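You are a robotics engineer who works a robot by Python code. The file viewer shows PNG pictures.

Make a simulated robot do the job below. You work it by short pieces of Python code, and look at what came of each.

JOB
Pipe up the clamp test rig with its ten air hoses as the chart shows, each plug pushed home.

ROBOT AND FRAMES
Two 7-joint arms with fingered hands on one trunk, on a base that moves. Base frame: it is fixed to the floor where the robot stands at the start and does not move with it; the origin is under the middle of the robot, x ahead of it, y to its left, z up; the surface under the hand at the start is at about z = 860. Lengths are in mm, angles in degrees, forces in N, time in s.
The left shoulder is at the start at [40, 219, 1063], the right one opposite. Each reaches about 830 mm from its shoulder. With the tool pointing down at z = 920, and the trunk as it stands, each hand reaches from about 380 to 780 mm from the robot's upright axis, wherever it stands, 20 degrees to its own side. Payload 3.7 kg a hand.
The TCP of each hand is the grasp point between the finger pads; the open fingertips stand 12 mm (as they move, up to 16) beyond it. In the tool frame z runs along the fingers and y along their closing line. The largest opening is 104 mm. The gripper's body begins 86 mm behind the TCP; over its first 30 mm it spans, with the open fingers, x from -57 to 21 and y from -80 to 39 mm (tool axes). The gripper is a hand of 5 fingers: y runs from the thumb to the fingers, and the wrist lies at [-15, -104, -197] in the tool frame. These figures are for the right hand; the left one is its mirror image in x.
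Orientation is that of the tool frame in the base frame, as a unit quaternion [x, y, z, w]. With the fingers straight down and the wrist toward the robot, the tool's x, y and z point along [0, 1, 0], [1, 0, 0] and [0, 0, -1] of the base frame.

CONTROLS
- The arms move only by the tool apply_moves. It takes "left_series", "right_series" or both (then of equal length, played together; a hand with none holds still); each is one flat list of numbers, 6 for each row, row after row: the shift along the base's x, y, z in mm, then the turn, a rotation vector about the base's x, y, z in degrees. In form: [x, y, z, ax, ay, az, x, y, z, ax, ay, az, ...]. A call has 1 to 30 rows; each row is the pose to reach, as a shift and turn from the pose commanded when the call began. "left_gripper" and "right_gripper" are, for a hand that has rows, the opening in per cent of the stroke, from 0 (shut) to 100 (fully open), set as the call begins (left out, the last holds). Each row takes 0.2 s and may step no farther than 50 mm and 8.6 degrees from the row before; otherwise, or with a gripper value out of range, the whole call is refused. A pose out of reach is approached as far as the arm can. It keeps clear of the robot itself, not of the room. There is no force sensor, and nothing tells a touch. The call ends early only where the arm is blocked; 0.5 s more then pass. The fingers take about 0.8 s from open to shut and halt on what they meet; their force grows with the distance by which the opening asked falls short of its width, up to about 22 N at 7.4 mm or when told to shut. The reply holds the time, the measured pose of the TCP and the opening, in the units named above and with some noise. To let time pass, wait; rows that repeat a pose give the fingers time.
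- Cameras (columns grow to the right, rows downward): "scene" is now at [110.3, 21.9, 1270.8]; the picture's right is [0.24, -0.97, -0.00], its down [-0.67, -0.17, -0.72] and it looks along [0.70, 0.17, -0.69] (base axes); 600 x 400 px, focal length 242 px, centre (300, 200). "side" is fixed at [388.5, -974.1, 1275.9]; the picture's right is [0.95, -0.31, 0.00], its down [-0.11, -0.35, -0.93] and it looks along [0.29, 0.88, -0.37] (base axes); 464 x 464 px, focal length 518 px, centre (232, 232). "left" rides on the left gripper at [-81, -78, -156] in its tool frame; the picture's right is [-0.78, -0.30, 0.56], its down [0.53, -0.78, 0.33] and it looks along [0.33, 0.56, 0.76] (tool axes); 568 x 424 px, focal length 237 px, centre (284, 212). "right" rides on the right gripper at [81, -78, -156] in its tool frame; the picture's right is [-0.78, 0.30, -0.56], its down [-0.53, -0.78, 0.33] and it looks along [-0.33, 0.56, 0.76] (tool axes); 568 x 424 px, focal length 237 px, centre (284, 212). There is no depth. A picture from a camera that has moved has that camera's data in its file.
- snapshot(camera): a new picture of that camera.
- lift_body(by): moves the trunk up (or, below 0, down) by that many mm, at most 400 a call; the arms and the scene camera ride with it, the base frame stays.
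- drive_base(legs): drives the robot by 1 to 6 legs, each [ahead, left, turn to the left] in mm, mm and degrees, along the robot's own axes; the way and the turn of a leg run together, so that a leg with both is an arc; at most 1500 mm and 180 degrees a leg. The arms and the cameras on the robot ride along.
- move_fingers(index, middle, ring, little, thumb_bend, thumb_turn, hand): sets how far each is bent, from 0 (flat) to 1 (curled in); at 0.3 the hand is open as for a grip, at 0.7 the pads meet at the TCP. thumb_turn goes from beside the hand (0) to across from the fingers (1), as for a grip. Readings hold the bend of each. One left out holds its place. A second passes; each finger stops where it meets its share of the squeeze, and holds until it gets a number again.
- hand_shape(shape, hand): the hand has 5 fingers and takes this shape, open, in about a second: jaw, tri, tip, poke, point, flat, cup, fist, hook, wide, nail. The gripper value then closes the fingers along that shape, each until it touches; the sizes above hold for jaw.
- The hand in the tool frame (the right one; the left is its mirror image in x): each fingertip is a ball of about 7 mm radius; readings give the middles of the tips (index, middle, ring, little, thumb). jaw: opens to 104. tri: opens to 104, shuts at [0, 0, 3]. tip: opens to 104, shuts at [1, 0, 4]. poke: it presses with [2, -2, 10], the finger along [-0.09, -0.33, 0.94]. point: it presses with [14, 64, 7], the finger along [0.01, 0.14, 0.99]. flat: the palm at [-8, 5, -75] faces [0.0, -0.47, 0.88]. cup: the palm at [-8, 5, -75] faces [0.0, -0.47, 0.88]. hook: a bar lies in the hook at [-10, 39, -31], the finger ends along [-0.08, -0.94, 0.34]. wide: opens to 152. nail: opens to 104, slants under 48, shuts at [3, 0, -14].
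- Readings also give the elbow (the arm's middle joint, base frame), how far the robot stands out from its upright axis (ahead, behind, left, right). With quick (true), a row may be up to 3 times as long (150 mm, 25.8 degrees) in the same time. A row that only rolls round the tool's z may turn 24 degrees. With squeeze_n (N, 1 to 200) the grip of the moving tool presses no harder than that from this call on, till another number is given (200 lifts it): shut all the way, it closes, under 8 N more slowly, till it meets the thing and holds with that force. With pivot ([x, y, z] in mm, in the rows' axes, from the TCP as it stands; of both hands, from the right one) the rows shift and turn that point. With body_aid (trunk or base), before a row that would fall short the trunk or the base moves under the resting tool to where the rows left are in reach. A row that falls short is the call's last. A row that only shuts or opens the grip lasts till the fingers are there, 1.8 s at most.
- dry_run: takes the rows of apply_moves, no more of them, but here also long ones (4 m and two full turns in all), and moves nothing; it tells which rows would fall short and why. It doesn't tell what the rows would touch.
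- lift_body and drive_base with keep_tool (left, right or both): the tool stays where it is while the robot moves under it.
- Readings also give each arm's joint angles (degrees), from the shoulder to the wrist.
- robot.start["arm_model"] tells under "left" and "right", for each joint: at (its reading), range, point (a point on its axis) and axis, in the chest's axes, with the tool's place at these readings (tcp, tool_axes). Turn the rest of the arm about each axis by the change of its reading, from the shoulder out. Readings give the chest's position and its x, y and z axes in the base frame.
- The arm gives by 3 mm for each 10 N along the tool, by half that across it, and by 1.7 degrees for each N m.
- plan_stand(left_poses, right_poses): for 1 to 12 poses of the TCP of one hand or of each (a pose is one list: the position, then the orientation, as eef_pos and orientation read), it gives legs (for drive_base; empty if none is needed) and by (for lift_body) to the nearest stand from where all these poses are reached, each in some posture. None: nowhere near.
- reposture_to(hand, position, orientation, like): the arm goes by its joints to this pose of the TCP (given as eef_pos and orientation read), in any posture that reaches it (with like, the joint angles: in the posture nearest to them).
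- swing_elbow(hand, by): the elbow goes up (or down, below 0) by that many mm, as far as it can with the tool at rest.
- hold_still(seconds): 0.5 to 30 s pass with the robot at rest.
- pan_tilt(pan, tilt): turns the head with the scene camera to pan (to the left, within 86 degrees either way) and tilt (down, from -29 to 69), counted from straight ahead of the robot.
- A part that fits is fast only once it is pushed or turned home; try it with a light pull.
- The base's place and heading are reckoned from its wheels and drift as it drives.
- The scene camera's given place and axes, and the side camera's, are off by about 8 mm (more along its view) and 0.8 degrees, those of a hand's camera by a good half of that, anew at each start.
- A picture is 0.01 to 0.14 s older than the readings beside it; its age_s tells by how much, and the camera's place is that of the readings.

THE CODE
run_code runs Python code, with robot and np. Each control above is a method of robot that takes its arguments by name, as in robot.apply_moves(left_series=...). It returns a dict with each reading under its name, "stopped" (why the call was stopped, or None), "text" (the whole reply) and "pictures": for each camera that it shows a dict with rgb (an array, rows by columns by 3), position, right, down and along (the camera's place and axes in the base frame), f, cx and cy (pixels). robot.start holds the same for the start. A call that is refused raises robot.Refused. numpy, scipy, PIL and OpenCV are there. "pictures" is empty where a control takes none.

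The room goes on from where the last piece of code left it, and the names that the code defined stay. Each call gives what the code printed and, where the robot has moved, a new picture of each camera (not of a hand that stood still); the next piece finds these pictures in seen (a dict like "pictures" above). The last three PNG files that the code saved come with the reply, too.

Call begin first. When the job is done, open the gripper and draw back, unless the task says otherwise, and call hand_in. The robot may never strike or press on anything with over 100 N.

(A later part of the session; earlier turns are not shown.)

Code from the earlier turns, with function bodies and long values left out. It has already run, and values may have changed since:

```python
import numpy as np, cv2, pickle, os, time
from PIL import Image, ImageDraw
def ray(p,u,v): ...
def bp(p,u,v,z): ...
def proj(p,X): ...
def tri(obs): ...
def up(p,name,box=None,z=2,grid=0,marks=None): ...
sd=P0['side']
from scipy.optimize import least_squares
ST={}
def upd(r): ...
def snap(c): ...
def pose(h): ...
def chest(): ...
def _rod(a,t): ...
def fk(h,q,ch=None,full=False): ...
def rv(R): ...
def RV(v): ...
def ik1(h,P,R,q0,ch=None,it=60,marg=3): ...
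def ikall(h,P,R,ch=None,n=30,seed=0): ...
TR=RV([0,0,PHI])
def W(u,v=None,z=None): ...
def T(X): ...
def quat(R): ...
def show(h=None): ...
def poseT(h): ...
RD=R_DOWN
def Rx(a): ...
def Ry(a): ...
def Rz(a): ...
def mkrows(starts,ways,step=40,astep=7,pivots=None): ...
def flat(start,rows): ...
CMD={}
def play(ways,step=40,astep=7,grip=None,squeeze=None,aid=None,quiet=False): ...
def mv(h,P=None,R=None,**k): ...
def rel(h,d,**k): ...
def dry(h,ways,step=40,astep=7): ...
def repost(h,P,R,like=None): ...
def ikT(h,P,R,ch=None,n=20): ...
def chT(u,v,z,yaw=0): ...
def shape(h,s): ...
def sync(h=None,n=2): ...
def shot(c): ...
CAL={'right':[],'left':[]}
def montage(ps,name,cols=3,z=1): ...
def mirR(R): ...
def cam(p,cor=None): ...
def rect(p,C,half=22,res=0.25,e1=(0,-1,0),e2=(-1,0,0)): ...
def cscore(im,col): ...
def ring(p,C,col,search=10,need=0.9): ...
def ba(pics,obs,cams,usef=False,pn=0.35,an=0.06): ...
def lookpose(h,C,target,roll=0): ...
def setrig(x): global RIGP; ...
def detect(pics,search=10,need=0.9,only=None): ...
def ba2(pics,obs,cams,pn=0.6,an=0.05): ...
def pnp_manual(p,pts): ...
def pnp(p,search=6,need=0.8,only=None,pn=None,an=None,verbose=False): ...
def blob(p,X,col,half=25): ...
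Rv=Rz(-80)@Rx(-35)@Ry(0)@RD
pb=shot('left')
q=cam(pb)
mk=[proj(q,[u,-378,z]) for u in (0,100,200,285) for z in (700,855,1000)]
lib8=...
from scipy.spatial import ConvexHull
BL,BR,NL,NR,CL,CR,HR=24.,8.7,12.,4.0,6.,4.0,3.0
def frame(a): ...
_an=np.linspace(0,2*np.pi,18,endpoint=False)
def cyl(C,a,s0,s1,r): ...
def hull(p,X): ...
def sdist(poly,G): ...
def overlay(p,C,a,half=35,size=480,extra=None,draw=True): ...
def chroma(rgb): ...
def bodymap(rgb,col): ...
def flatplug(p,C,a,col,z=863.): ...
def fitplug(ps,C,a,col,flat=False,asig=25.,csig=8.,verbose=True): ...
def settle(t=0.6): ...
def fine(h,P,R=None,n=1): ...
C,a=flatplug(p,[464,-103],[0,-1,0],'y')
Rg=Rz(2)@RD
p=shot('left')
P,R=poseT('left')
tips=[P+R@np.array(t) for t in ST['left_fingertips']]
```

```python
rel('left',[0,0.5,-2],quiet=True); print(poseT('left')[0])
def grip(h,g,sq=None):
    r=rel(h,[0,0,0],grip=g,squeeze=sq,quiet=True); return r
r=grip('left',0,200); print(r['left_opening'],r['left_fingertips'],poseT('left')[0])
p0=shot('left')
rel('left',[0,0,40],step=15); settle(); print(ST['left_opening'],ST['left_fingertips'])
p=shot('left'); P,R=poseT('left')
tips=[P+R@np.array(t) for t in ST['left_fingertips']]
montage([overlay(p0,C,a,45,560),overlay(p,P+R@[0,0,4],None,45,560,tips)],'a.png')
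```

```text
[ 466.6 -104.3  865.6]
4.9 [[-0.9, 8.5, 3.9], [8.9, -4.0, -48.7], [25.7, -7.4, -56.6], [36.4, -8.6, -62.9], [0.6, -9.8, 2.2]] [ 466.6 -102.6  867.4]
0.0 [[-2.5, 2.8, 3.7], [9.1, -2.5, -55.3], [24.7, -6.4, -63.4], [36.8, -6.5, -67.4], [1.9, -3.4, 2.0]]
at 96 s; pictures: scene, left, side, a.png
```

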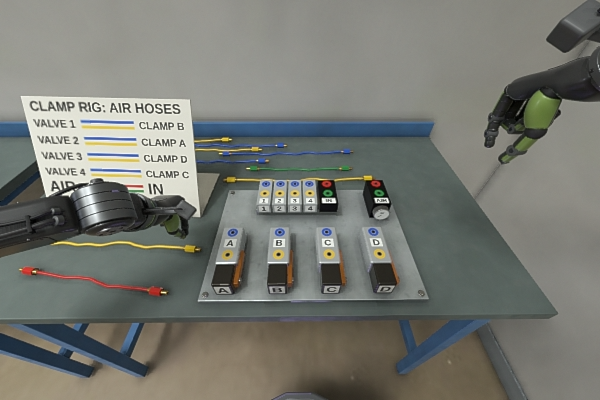

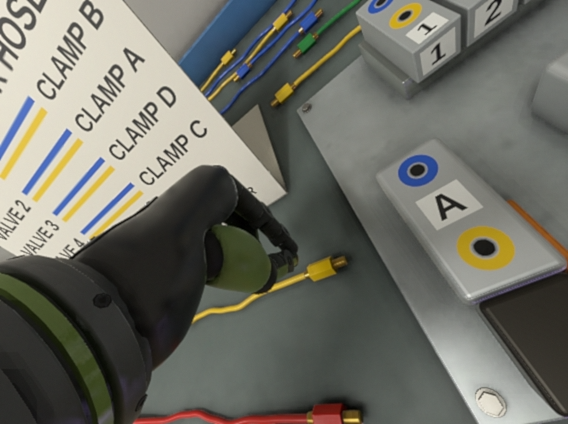

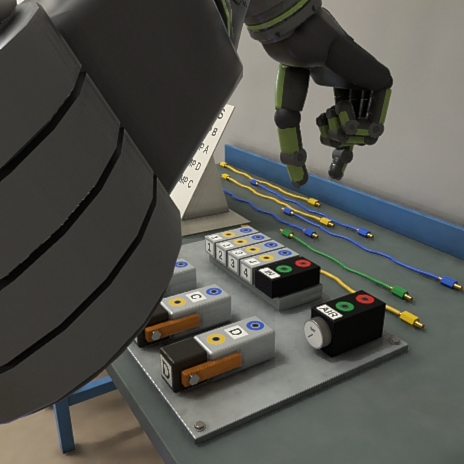

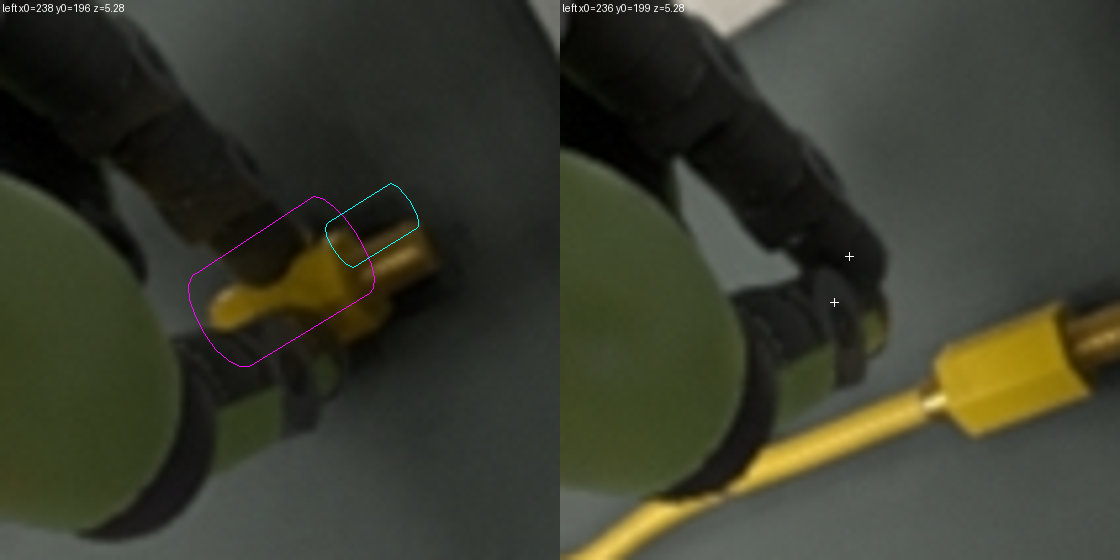

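```python
lib9=r'''
HS=np.array([[0,14,3,8],[0,-14,2,8],[3,26,-20,10],[8,36,-48,12],[10,32,-82,16],[0,-26,-24,11],[2,-38,-54,17],[0,-42,-85,21],
 [-12,22,-40,14],[-28,20,-45,14],[-45,16,-55,14],[-22,24,-75,22],[-42,15,-85,17],[-15,-10,-105,38],[-15,-45,-125,36],[-15,-70,-152,42],[-15,-104,-197,62],[86,-86,-167,26],[45,-95,-180,20]],float)
def spheres(h,P,R,elbow=None,sh=None):
    L=HS[:,:3]*([1,1,1] if h=='right' else [-1,1,1]);X=P+L@R.T;r=HS[:,3].copy()
    if elbow is not None:
        w=X[16];t=np.linspace(0.2,1,5)[:,None]
        X=np.vstack([X,w+(elbow-w)*t]);r=np.r_[r,52,52,55,58,65]
        if sh is not None:
            X=np.vstack([X,elbow+(sh-elbow)*t[:4]]);r=np.r_[r,[60]*4]
    return X,r
def boxd(X,lo,hi):
    d=np.maximum(np.array(lo)-X,X-np.array(hi));return np.linalg.norm(np.maximum(d,0),axis=1)+np.minimum(d.max(1),0)
_cn=np.array([-(1122-855),0,(735-572.)]);_cn/=np.linalg.norm(_cn)
def envd(X,r,rig=True):
    D={'table':boxd(X,(285,-885,820),(1000,400,855)),'rim':boxd(X,(985,-885,855),(1010,400,915)),'wall':1030-X[:,0],'wallR':X[:,1]+1250,'sidecam':np.linalg.norm(X-[150,-1038,1276],axis=1)-50}
    face=(X-[565,0,855])@_cn
    b_=np.maximum(np.maximum(face,X[:,0]-(775-(X[:,2]-855)*0.13)),X[:,2]-1122);vv=np.maximum(-112-X[:,1],X[:,1]-335)
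    D['chart']=np.where((b_>0)&(vv>0),np.hypot(b_,vv),np.maximum(b_,vv))
    if rig:
        D['valves']=boxd(X,(545,-470,855),(648,-258,917));D['air']=boxd(X,(548,-606,855),(652,-560,917))
        D['clamps']=np.min([boxd(X,(345,-216-110*i-28,855),(490,-216-110*i+23,905)) for i in range(4)],0)
    return {k:v-r for k,v in D.items()}
def clear(h,P,R,elbow=None,skip=2):
    X,r=spheres(h,P,R,elbow);D=envd(X[skip:],r[skip:]);k=min(D,key=lambda k:D[k].min())
    return round(float(D[k].min()),1),k,int(D[k].argmin())+skip
def pair(A,B):
    d=np.linalg.norm(A[0][:,None]-B[0][None],axis=2)-A[1][:,None]-B[1][None]
    return round(float(d.min()),1),tuple(int(i) for i in np.unravel_index(d.argmin(),d.shape))
OTH={'left':'right','right':'left'}
def cursph(h): return spheres(h,*poseT(h),T(ST[h+'_elbow']))
CAMT={'right':(np.array([81,-78,-156.]),np.array([[-0.78,0.30,-0.56],[-0.53,-0.78,0.33],[-0.33,0.56,0.76]]).T),'left':(np.array([-81,-78,-156.]),np.array([[-0.78,-0.30,0.56],[0.53,-0.78,0.33],[0.33,0.56,0.76]]).T)}
def vcam(h,P,R):
    t,Rc=CAMT[h];Rw=R@Rc
    return dict(position=P+R@t,right=Rw[:,0],down=Rw[:,1],along=Rw[:,2],f=236.7,cx=284.,cy=212.,T=True,cam=h)
def track(h,ways,q0=None,start=None,ch=None,step=40,astep=10):
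    """follow a cartesian path with my own IK; returns list of (P,R,q,err,elbow)"""
    q=np.array(ST[h+'_joint angles'] if q0 is None else q0,float);out=[]
    for P,R in mkrows({h:start or CMD[h]},{h:ways},step,astep)[h]:
        q,e,pts=ik1(h,W(P),TR@R,q,ch,it=25,marg=1);out.append((P,R,q,e,T(pts[3])))
    return out
def check(h,ways,other=True,skip=2):
    tr=track(h,ways);ce=min((clear(h,P,R,el,skip) for P,R,q,e,el in tr),key=lambda a:a[0])
    co=min((pair(spheres(h,P,R,el),cursph(OTH[h])) for P,R,q,e,el in tr),key=lambda a:a[0])
    print(h,'ikerr',round(max(t[3] for t in tr),1),'env',ce,'other',co,'q',tr[-1][2],'elb',tr[-1][4])
    return tr
'''
open('lib9.py','w').write(lib9); exec(lib9)
mv('left',[440,-150,1080],RD,grip=35)
PR=np.array([430,-400,1100.]); RR_=Rz(-25)@Rx(0)@RD
PL=np.array([400,-290,1010.]); RL=Rz(-50)@Rx(-40)@Ry(-20)@RD
best=[]
for yaw in range(-90,1,15):
  for rx in range(-60,1,15):
    for ry in (-60,-45,-30,-15,0):
      R=Rz(yaw)@Rx(rx)@Ry(ry)@RD
      t,Rc=CAMT['left'];d=R@Rc@np.array([0.7,-0.1,1]);d/=np.linalg.norm(d)
      P=PR+[0,0,20]-d*150-R@t
      c=pair(spheres('left',P,R),spheres('right',PR,RD))[0]
      if c>15: best.append((d@[0,-1,0],yaw,rx,ry,c,P,R))
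best.sort(key=lambda a:-a[0])
for b_ in best[:6]: print(b_[:6]); check('left',[(b_[5],b_[6])])
```

```text
(np.float64(0.9996869489261696), -75, -30, -60, 67.6, array([ 539. , -401.4, 1074. ]))
left ikerr 0.0 env (86.2, 'table', 23) other (273.6, (0, 2)) q [ 51.7  30.2 -47.7  87.2 131.5 -32.6 -39.9] elb [ 267.9  -12.2 1005.2]
(np.float64(0.9989199410186753), -75, -45, -60, 69.8, array([ 524. , -405.4, 1048.4]))
left ikerr 0.0 env (74.3, 'table', 23) other (276.3, (0, 0)) q [ 47.8  31.  -48.9  89.4 131.1 -29.6 -27.7] elb [254.3  -8.3 990.9]
(np.float64(0.9985976166187575), -60, -60, -45, 69.6, array([ 498.6, -397.1, 1023.7]))
left ikerr 0.0 env (77.1, 'clamps', 16) other (289.7, (0, 0)) q [ 52.6  40.1 -61.6  98.6 123.  -19.6   0.4] elb [ 246.1   32.1 1022.5]
(np.float64(0.9957512573639884), -75, -15, -60, 59.7, array([ 547. , -399.3, 1102.7]))
left ikerr 0.0 env (101.5, 'table', 23) other (266.8, (0, 3)) q [ 55.7  30.  -47.1  86.6 131.3 -34.7 -50.9] elb [ 279.1  -13.  1021.4]
(np.float64(0.993502503962861), -75, -60, -60, 68.6, array([ 503.2, -411. , 1027.7]))
left ikerr 0.0 env (51.9, 'clamps', 16) other (275.7, (0, 0)) q [ 44.1  32.5 -50.8  93.2 129.6 -25.6 -13.7] elb [239.5  -1.5 979.7]
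(np.float64(0.989683390129852), -45, -60, -30, 71.1, array([ 490.5, -384.7, 1019.5]))
left ikerr 0.0 env (78.4, 'valves', 10) other (302.4, (0, 0)) q [ 64.   46.  -74.8 103.4 112.9 -15.3  19.9] elb [ 251.1   55.9 1071. ]
at 98 s; pictures: scene, left, side
```

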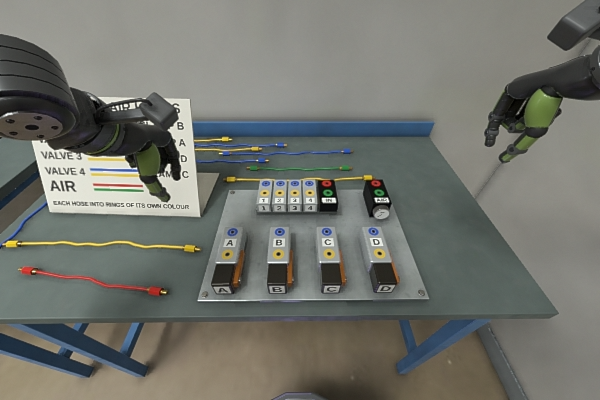

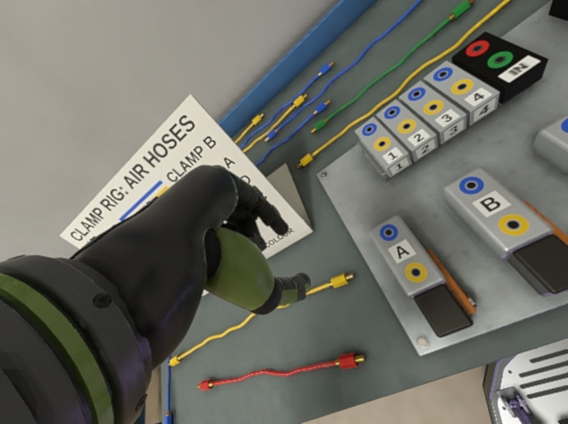

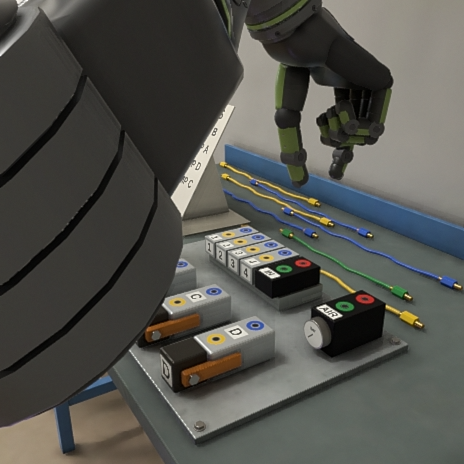

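```python
PR=np.array([430,-450,1130.])
R=Rz(-75)@Rx(-30)@Ry(-60)@RD;t,Rc=CAMT['left'];d=R@Rc@np.array([0.7,-0.1,1]);d/=np.linalg.norm(d)
PL=PR+[0,0,25]-d*115-R@t
mv('right',PR+[0,-120,0],RD); 
check('left',[(PL,R)]); mv('left',PL,R)
check('right',[(PR,RD)]); mv('right',PR,RD)
ims=[]
def sideview(lbl):
    settle(); p=shot('left'); P,R=poseT('right')
    im,X=rect(p,P+R@[0,0,-35],(62,55),0.22,R[:,1],R[:,2]); im=Image.fromarray(im); d=ImageDraw.Draw(im)
    f=lambda y,z:((y+62)/0.22,(z+35+55)/0.22)
    for t_ in ST['right_fingertips'][::4]:
        x,y=f(t_[1],t_[2]); r_=7/0.22; d.ellipse([x-r_,y-r_,x+r_,y+r_],outline=(255,0,255))
    x,y=f(0,0); d.line([(x-5,y),(x+5,y)],fill=(255,0,0)); d.text((3,3),lbl,fill=(255,0,0))
    print(lbl,ST['right_opening'],ST['right_bend'],ST['right_fingertips']); ims.append(im)
for sh in ('tip','tri','nail'):
    shape('right',sh)
    for g in (28,14):
        grip('right',g); sideview(sh+str(g))
montage(ims,'a.png',3)
```

```text
right pose error [ 3.1  1.1 -0.5] [ 0.1 -0.3 -0. ]
left ikerr 0.0 env (134.7, 'valves', 16) other (98.7, (0, 3)) q [  95.6   25.3 -110.5   85.3   66.4   27.    59.3] elb [ 332.6  -39.4 1193.6]
right ikerr 0.0 env (121.2, 'sidecam', 23) other (50.4, (2, 6)) q [ 115.6   32.9  -87.1  117.5 -100.    91.5  -95.8] elb [ 288.8 -754.3 1294.2]
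right pose error [ 1.  -3.3  0.4] [ 0.1 -0.1 -0.1]
tip28 28.2 [0.58, 0.93, 0.95, 0.96, 0.59, 1.0] [[0.0, 21.1, 4.2], [-8.9, -3.9, -47.3], [-24.7, -6.8, -56.1], [-36.1, -8.3, -61.6], [0.1, -21.9, 3.0]]
tip14 11.1 [0.64, 0.93, 0.95, 0.96, 0.65, 1.0] [[1.1, 13.7, 4.3], [-8.1, -3.8, -47.3], [-24.7, -6.8, -56.1], [-36.8, -8.2, -63.0], [-0.6, -14.3, 2.2]]
tri28 29.9 [0.59, 0.58, 0.95, 0.96, 0.58, 1.0] [[9.4, 22.1, 4.2], [-9.2, 21.4, 3.4], [-24.7, -6.8, -56.1], [-36.8, -8.2, -63.0], [0.5, -21.9, 3.3]]
tri14 14.4 [0.64, 0.65, 0.95, 0.96, 0.64, 1.0] [[8.8, 14.4, 4.5], [-8.4, 14.1, 4.2], [-25.7, -6.7, -55.1], [-37.1, -7.8, -60.8], [-0.5, -15.1, 2.9]]
nail28 29.4 [0.7, 0.93, 0.95, 0.96, 0.5, 1.0] [[2.1, 21.4, -13.5], [-9.0, -3.8, -46.8], [-25.7, -6.7, -55.1], [-36.1, -8.3, -62.6], [1.7, -23.4, -15.3]]
nail14 14.0 [0.73, 0.93, 0.95, 0.96, 0.5, 1.0] [[2.8, 14.1, -12.8], [-9.0, -3.8, -46.8], [-25.7, -6.7, -55.1], [-37.4, -7.4, -60.7], [1.6, -14.7, -15.0]]
at 119 s; pictures: scene, right, left, side, a.png
```

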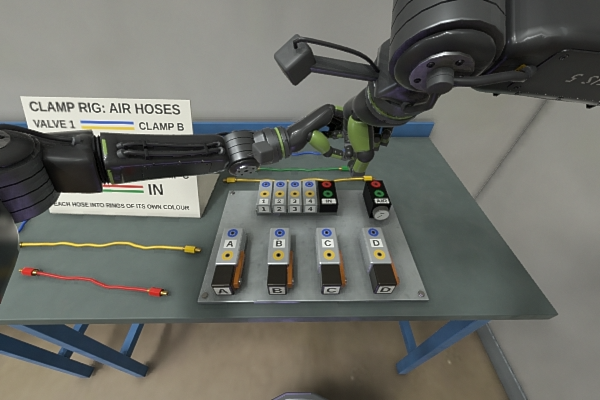

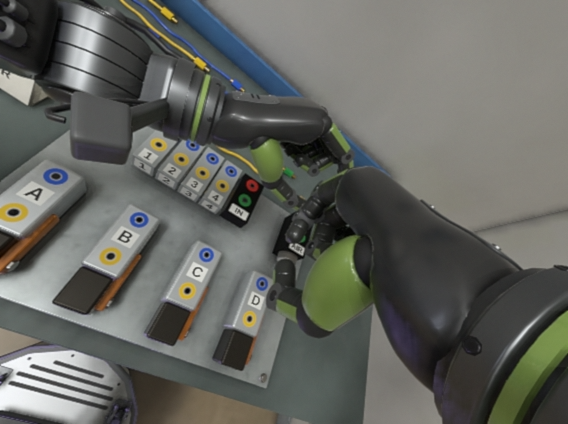

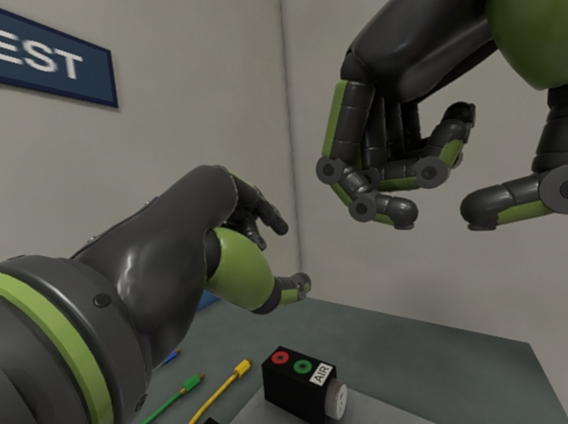

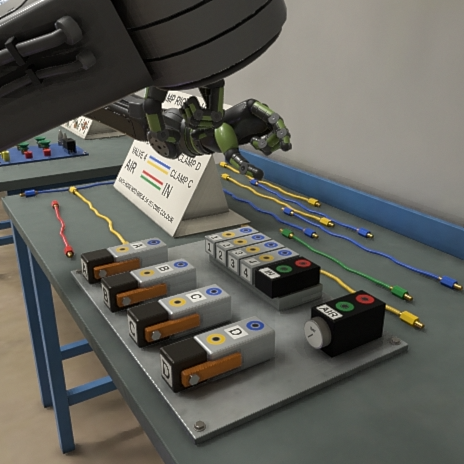

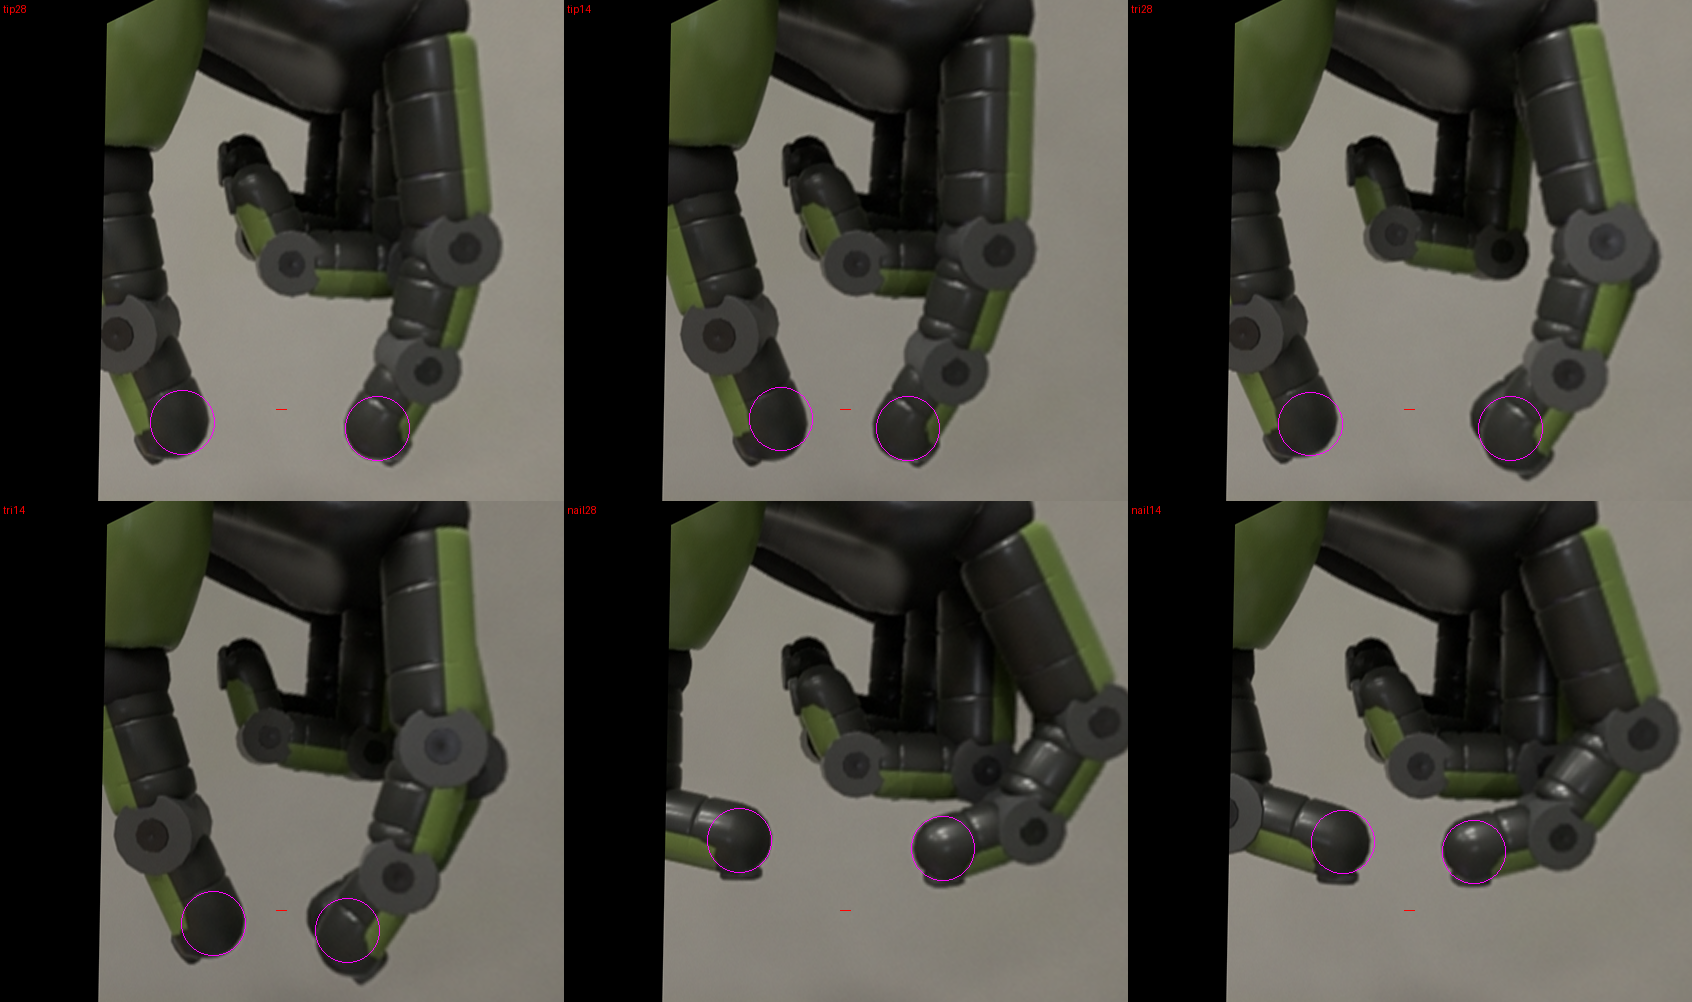

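```python
mv('right',[430,-620,1150],RD); shape('right','tri')
check('left',[(np.array([460,-250,1120.]),Rz(-30)@Ry(-20)@RD),(np.array([460,-100,1000.]),RD)])
play({'left':[(np.array([460,-250,1120.]),Rz(-30)@Ry(-20)@RD),(np.array([460,-100,1000.]),RD)]})
shape('left','nail'); sync('left'); mv('left',[460,-85,905],RD,grip=30); settle()
print(ST['left_opening'],ST['left_fingertips'])
p=pnp(shot('left'),verbose=True)
C,a=flatplug(p,[460,-105],[0,-1,0],'y')
montage([overlay(p,C,a)],'a.png'); show('left')
```

```text
left ikerr 0.0 env (136.0, 'clamps', 2) other (166.4, (0, 3)) q [102.7  70.8 -99.4 123.1  64.3 -68.1  58. ] elb [ 159.4  133.2 1196.2]
left pose error [-3.6  0.2 -2.6] [-0.  -0.2  0.3]
29.5 [[-2.2, 20.5, -13.7], [9.1, -3.7, -47.3], [24.8, -7.4, -55.4], [36.1, -7.4, -62.8], [-1.8, -22.1, -15.0]]
left rings 2 dx [0.36, 0.42, -0.97, -0.03, 0.02, -0.01] rms 0.01
plug [ 454. -109.  863.] [-0.088, -0.996, 0.0] rms 0.19
left T [460.9 -83.5 906.6] z [0.0, 0.0, -1.0] y [1.0, -0.0, 0.0] open 29.5 q [91.5, 72.1, -104.6, 121.2, 50.4, -57.2, 62.5] elb [ 154.7  139.7 1164.3]
at 130 s; pictures: scene, right, left, side, a.png
```

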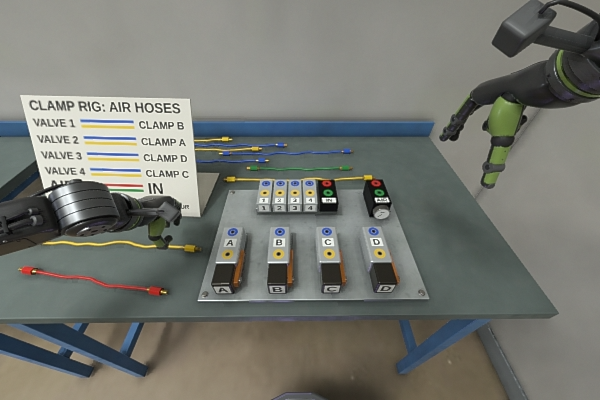

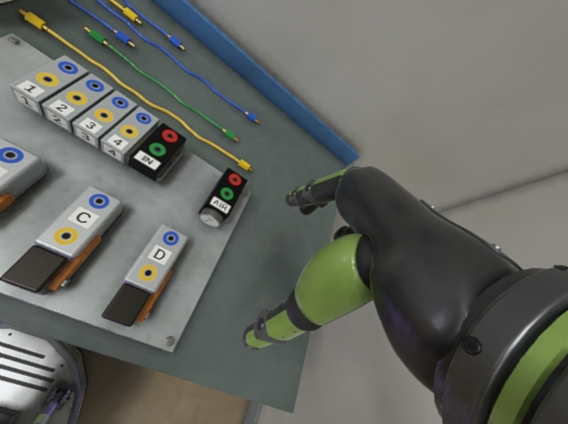

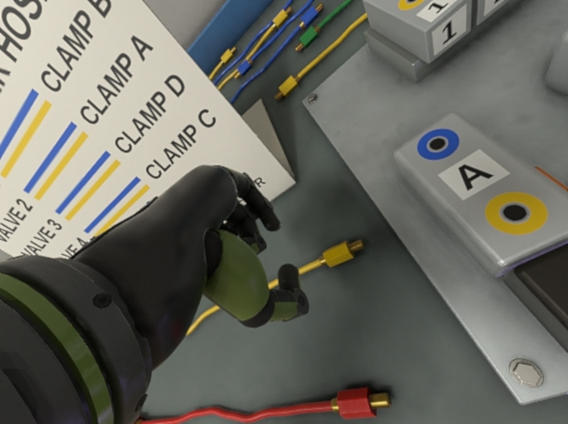

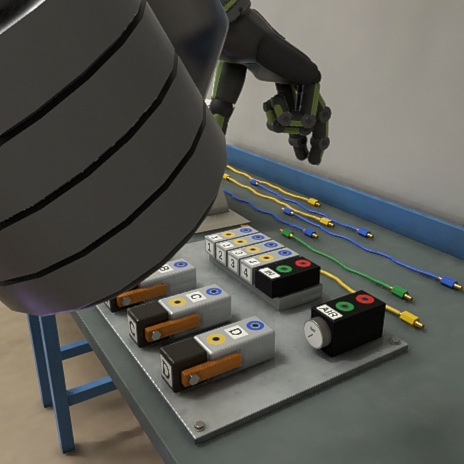

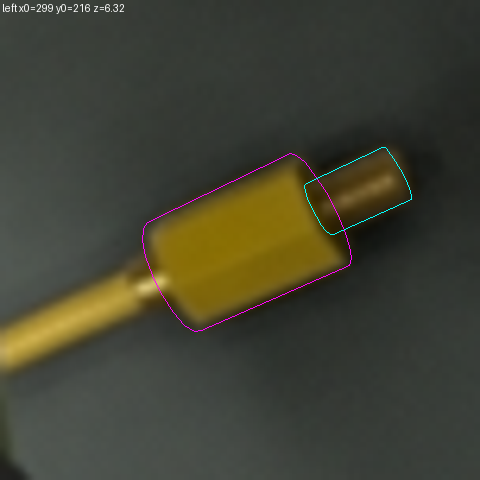

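```python
def tipsW(h):
    P,R=poseT(h); return np.array([P+R@np.array(t) for t in ST[h+'_fingertips']])
def yawR(a,sgn=-1):
    # RD turned so that tool x lies along sgn*a
    x=sgn*np.asarray(a,float); return Rz(np.degrees(np.arctan2(-x[0],x[1])))@RD
Rg=yawR(a); off=np.array([-2,-0.8,-14.3])
Pg=C-Rg@off; print(Pg)
mv('left',Pg+[0,0,15],Rg); sync('left')
for dz in (6,2,0,-2,-4):
    mv('left',Pg+[0,0,dz],Rg,quiet=True); settle(); t=tipsW('left'); print(dz,poseT('left')[0]-Pg,t[0],t[4],ST['left_opening'])
p=shot('left')
montage([overlay(p,C,a,45,560,tipsW('left'))],'a.png')
```

```text
[ 455.  -107.1  848.7]
6 [2.8 0.7 5.1] [ 480.1 -110.7  868.2] [ 434.8 -105.7  868.7] 31.3
2 [ 1.4 -0.2  0.7] [ 478.7 -111.6  863.8] [ 433.5 -106.6  864.3] 31.3
0 [ 2.5 -0.5  0. ] [ 479.8 -111.9  863.1] [ 434.6 -106.8  863.6] 31.3
-2 [ 3.2 -0.6 -2.9] [ 480.5 -112.   860.2] [ 435.2 -107.   860.7] 31.3
-4 [ 1.6 -0.  -6.2] [ 478.8 -111.4  856.9] [ 433.6 -106.4  857.4] 31.1
at 142 s; pictures: scene, left, side, a.png
```

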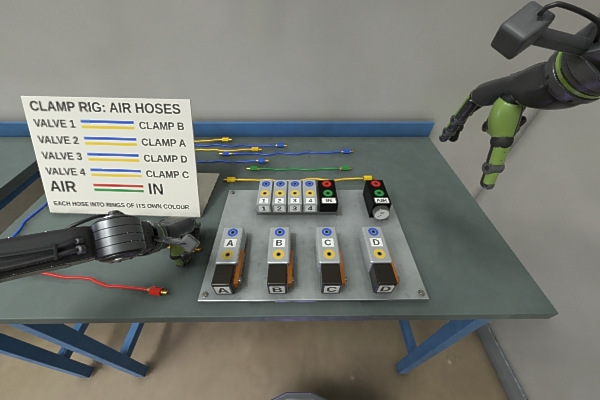

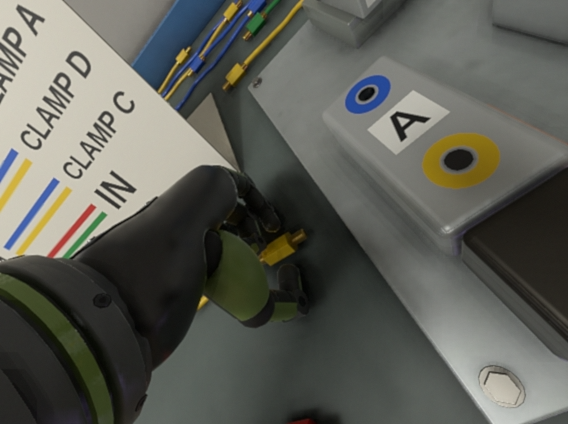

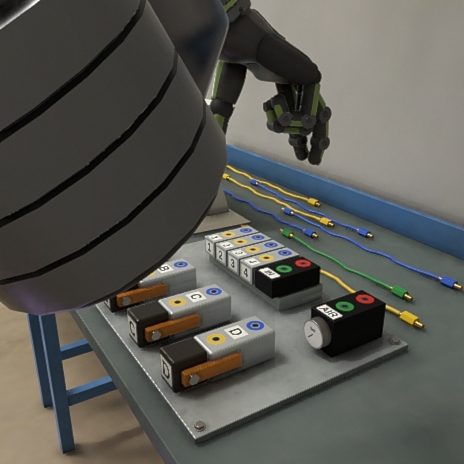

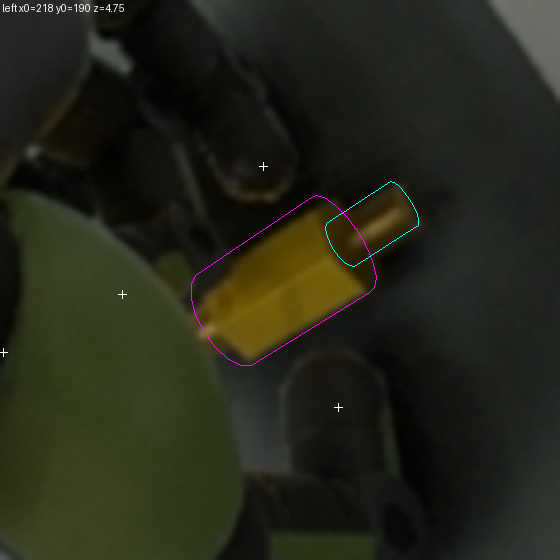

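```python
q=pnp(p,pn=3,verbose=True); print(q['position']-cam(p)['position'])
print(ST['left_fingertips'])
# plug size/height from wide-baseline views of the green plug and the rear yellow plug
views=[pnp(x) for x in (CAL['right'][2],CAL['right'][3],CAL['left'][1],CAL['left'][2],CAL['left'][3],CAL['left'][5])]
for BL,BR in((24,8.7),(22,8.2),(22,7.7),(23,8.0),(24,8.0)):
    print(BL,BR); fitplug(views,[775,-524,863],[0,-1,0],'g'); c_,a_=fitplug(views[2:],[722,-588,863],[0,-1,0],'y')
montage([overlay(v,c_,a_,30,360) for v in views[2:]],'a.png',4)
ob=[(pnp(CAL['left'][8]),706.5/2*0+697/2,236/2),(pnp(CAL['left'][9]),600/2,283/2),(pnp(CAL['right'][4]),727-568,586-424),(cam(sd),437/2.5,590/2.5)]
X,e=tri(ob);print('chart foot',X,e)
```

```text
left rings 2 dx [0.66, 0.11, 0.3, -0.0, 0.0, -0.0] rms 0.0
[-0.1 -0.3 -0.6]
[[-2.2, 22.6, -14.3], [8.9, -4.5, -46.9], [25.4, -6.6, -55.0], [36.6, -8.1, -61.6], [-1.3, -22.9, -15.0]]
24 8.7
plug [ 779.4 -524.4  858. ] [-0.059, -0.997, 0.055] rms 0.173
plug [ 726.2 -591.5  860.3] [0.143, -0.973, -0.182] rms 0.155
22 8.2
plug [ 778.4 -524.8  859.1] [-0.034, -0.999, 0.025] rms 0.123
plug [ 726.4 -590.8  860.1] [0.07, -0.995, -0.072] rms 0.104
22 7.7
plug [ 778.  -524.6  859.6] [-0.009, -1.0, -0.006] rms 0.098
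plug [ 726.3 -590.6  860.3] [0.072, -0.995, -0.075] rms 0.082
23 8.0
plug [ 778.4 -524.4  859.1] [-0.035, -0.999, 0.026] rms 0.125
plug [ 726.3 -590.5  860.2] [0.086, -0.992, -0.096] rms 0.101
24 8.0
plug [ 778.5 -524.   859. ] [-0.029, -0.999, 0.02] rms 0.138
plug [ 725.7 -591.1  861.1] [0.144, -0.972, -0.183] rms 0.11
chart foot [563.5 -99.  856.7] [np.float64(1.674984154846185), np.float64(2.183468726075698), np.float64(2.857519732417979), np.float64(0.4864989950373569)]
at 142 s; pictures: a.png
```

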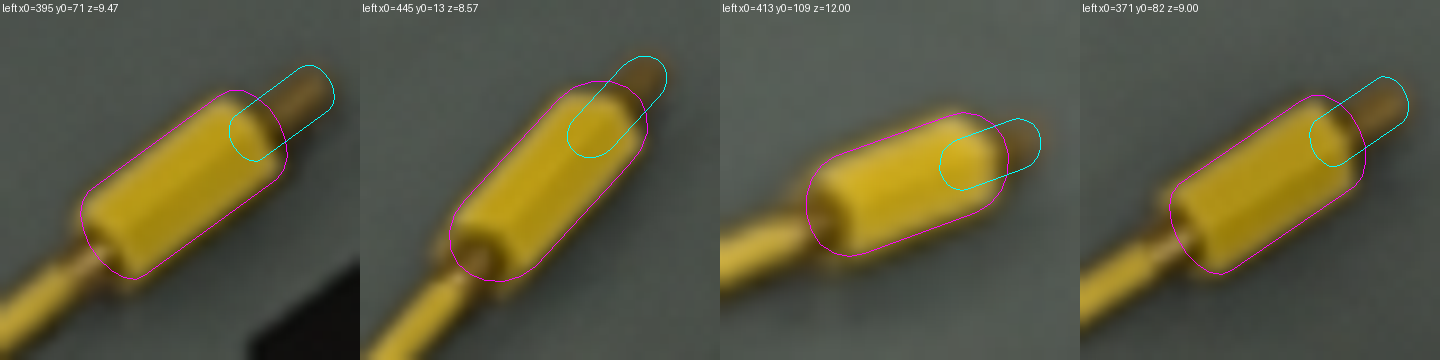

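```python
BL,BR=22.,7.7
for dz in (-6,-8,-10):
    mv('left',Pg+[0,0,dz],Rg,quiet=True); settle(); t=tipsW('left'); print(dz,poseT('left')[0]-Pg,t[0],t[4],ST['left_opening'],rv(poseT('left')[1]@Rg.T))
    if poseT('left')[0][2]-Pg[2]-dz>2: break
p=shot('left'); q=pnp(p,pn=3,verbose=True)
c1,a1=flatplug(q,C,a,'y',z=858)
montage([overlay(q,c1,a1,45,560,tipsW('left'))],'a.png')
```

```text
-6 [ 2.1 -0.1 -6.8] [ 479.  -111.   856.8] [ 434.  -106.5  856.6] 31.2 [ 0.1 -0.7 -0. ]
-8 [ 2.  -0.  -6.6] [ 478.9 -111.   857. ] [ 433.9 -106.4  856.8] 30.8 [-0.  -0.7 -0. ]
-10 [ 2.2 -0.1 -6.7] [ 479.  -111.1  856.9] [ 434.1 -106.4  856.7] 30.8 [-0.1 -0.8 -0.2]
left rings 2 dx [-0.58, -0.1, -0.77, -0.06, -0.01, -0.05] rms 0.02
plug [ 455.5 -108.3  858. ] [-0.07, -0.998, 0.0] rms 0.177
at 147 s; pictures: scene, side, a.png
```

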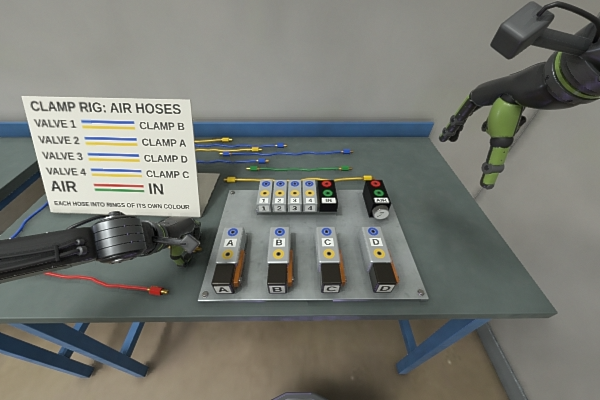

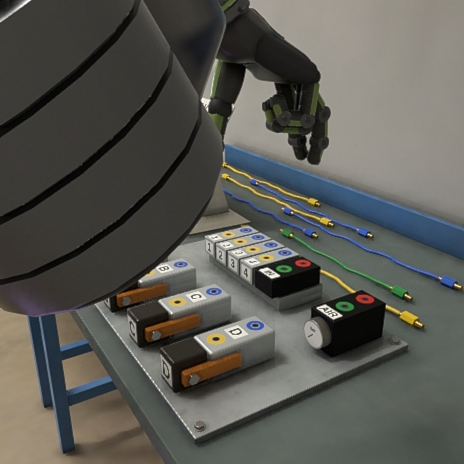

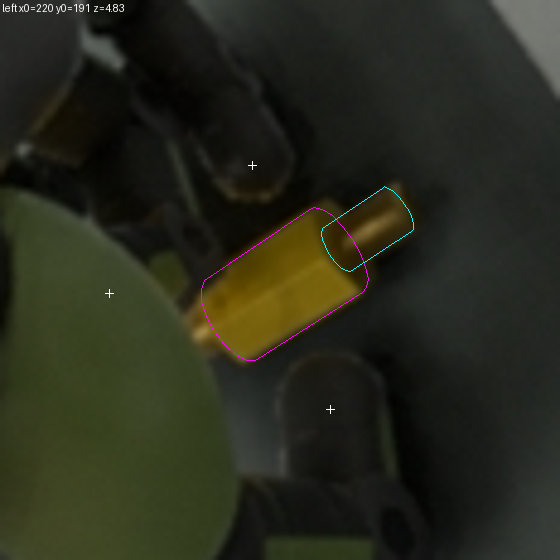

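```python
ZP=857.
mv('left',Pg+[0,0,-6.5],Rg,quiet=True)
r=grip('left',0,6); settle(); print(ST['left_opening'],ST['left_fingertips'][::4],poseT('left')[0]-Pg)
p0=shot('left'); t0=tipsW('left')
rel('left',[0,0,40],step=8); settle(); print(ST['left_opening'],ST['left_fingertips'][::4])
p=shot('left'); P,R=poseT('left'); t=tipsW('left')
montage([overlay(p0,c1,a1,45,560,t0),overlay(p,(t[0]+t[4])/2,a1,45,560,t)],'a.png')
```

```text
16.8 [[-3.2, 9.2, -14.7], [-2.1, -22.2, -15.2]] [ 5.6  0.  -5.9]
left pose error [ 2.9  0.6 -2.2] [ 0.1 -0.1 -0.3]
10.8 [[-4.2, 7.9, -13.1], [-1.6, -18.0, -14.6]]
at 154 s; pictures: scene, left, side, a.png
```

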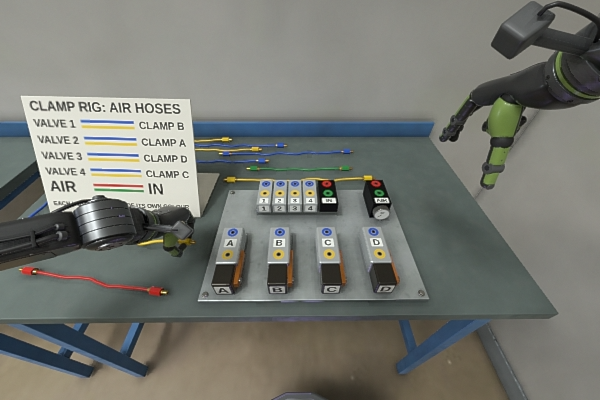

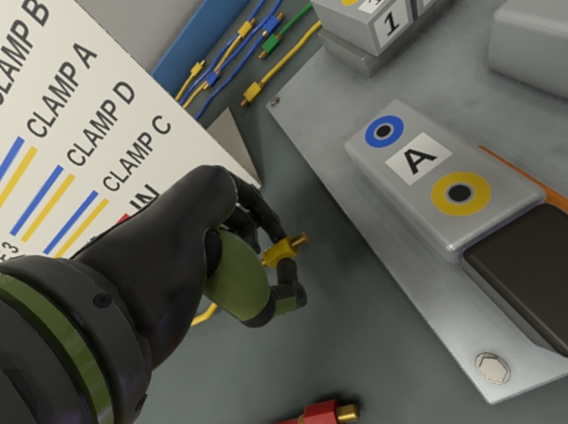

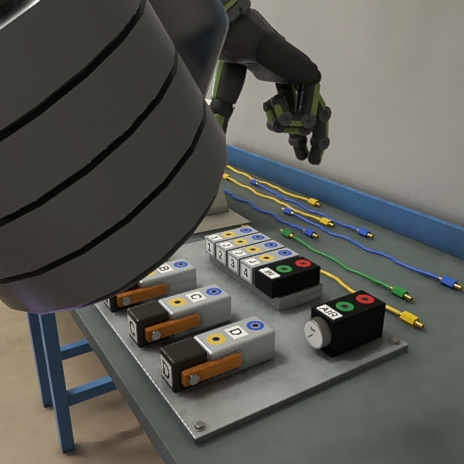

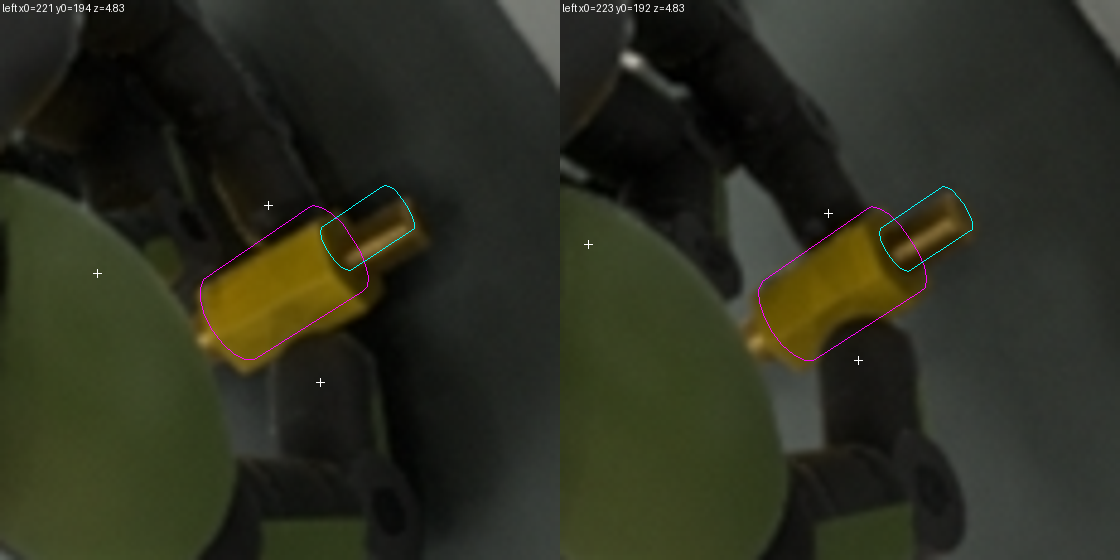

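```python
grip('left',0,10)
mv('left',[440,-130,1060],Rx(-20)@RD,step=25); settle(); print(ST['left_opening'],ST['left_fingertips'][::4])
robot.pan_tilt(pan=30,tilt=40); settle()
up(shot('scene'),'a.png',None,2)
```

```text
left pose error [ 2.7  0.5 -3.5] [ 0.1 -0.  -0.1]
8.0 [[-5.0, 8.5, -14.7], [-2.4, -16.9, -14.4]]
at 162 s; pictures: scene, left, side, a.png
```

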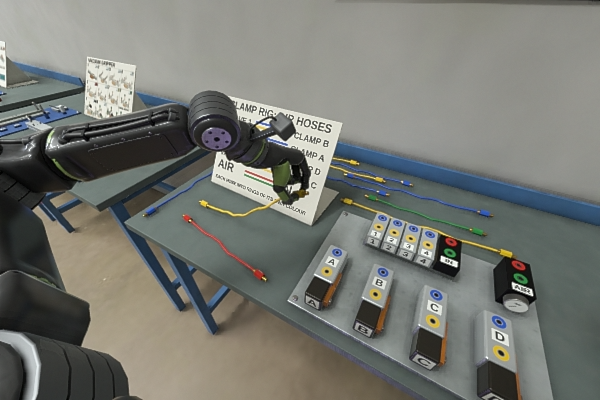

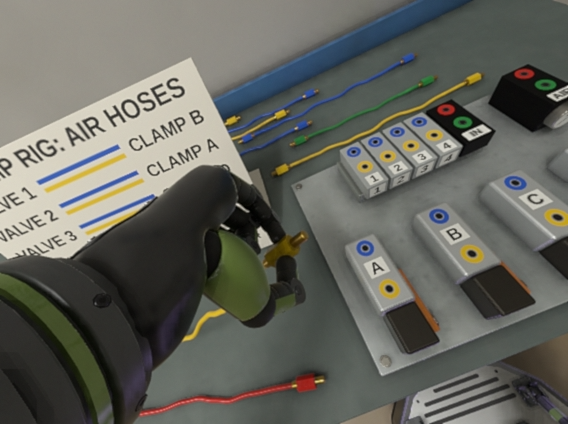

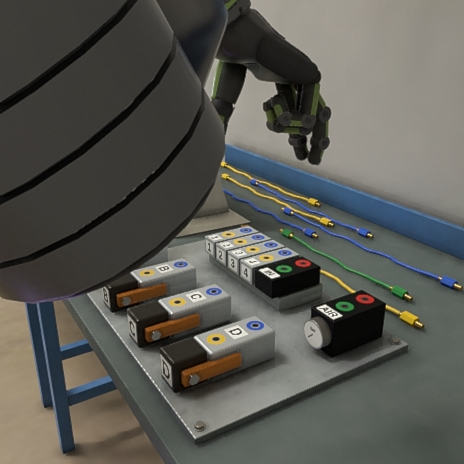

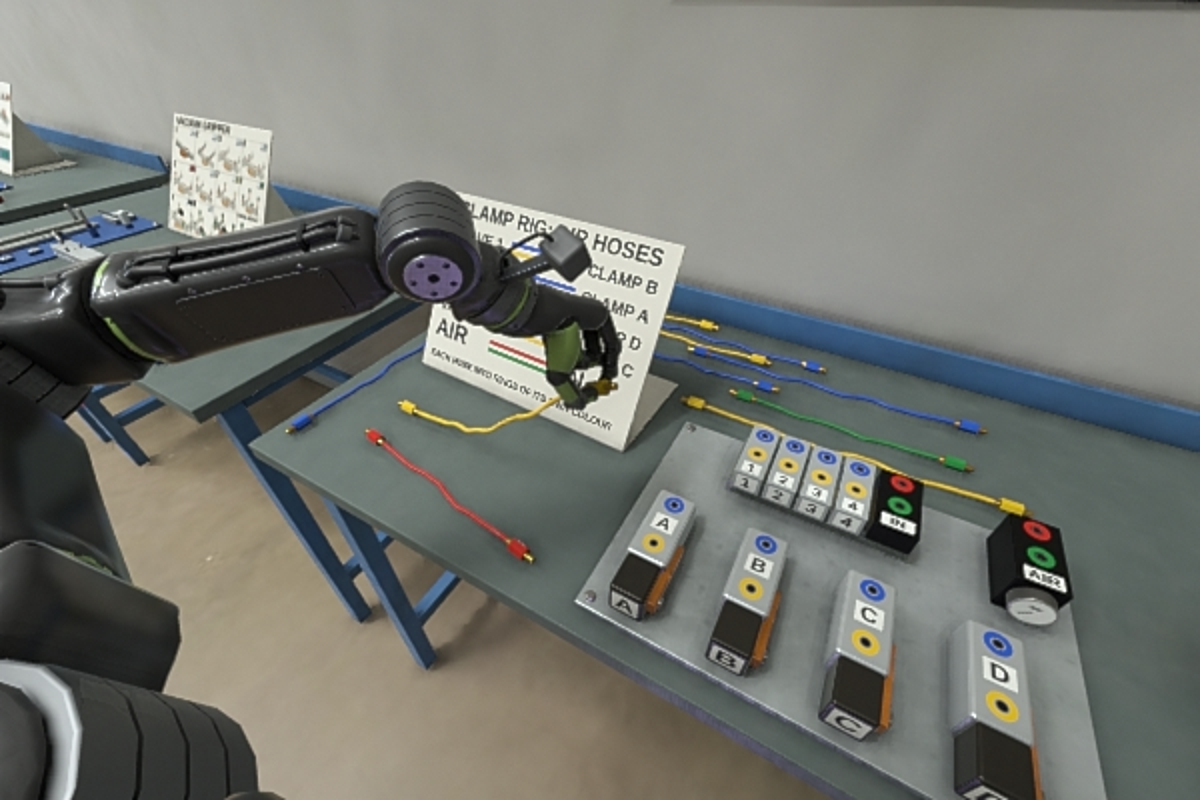

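```python
w=[(np.array([440,-160,1250.]),Rz(10)@Rx(-55)@RD),(np.array([470,-200,1400.]),Rz(25)@Rx(-80)@RD),(np.array([480,-330,1470.]),Rz(30)@Rx(-85)@RD)]
check('left',w)
play({'left':w[:2]},step=20); settle(); print(ST['left_opening'],ST['left_fingertips'][::4]); show('left')
robot.pan_tilt(pan=15,tilt=22); settle()
fr=[]
for i in range(3): fr.append(up(shot('scene'),None,(150,0,450,400),2)); settle(0.5)
montage(fr,'a.png')
```

```text
left ikerr 0.0 env (211.9, 'clamps', 2) other (244.4, (1, 17)) q [127.6  42.1 -74.7 107.8  62.7 -62.9 145.2] elb [ 232.3   40.4 1332.2]
left pose error [ 3.2  0.3 -2.4] [-0.3 -0.3  0.2]
8.5 [[-3.6, 7.8, -14.0], [-2.2, -16.4, -14.3]]
left T [ 472.4 -198.6 1396.2] z [0.42, -0.89, -0.17] y [0.9, 0.43, 0.0] open 8.5 q [118.1, 68.3, -71.6, 115.0, 81.2, -50.9, 117.9] elb [ 156.5  128.1 1242.1]
at 172 s; pictures: scene, left, side, a.png
```

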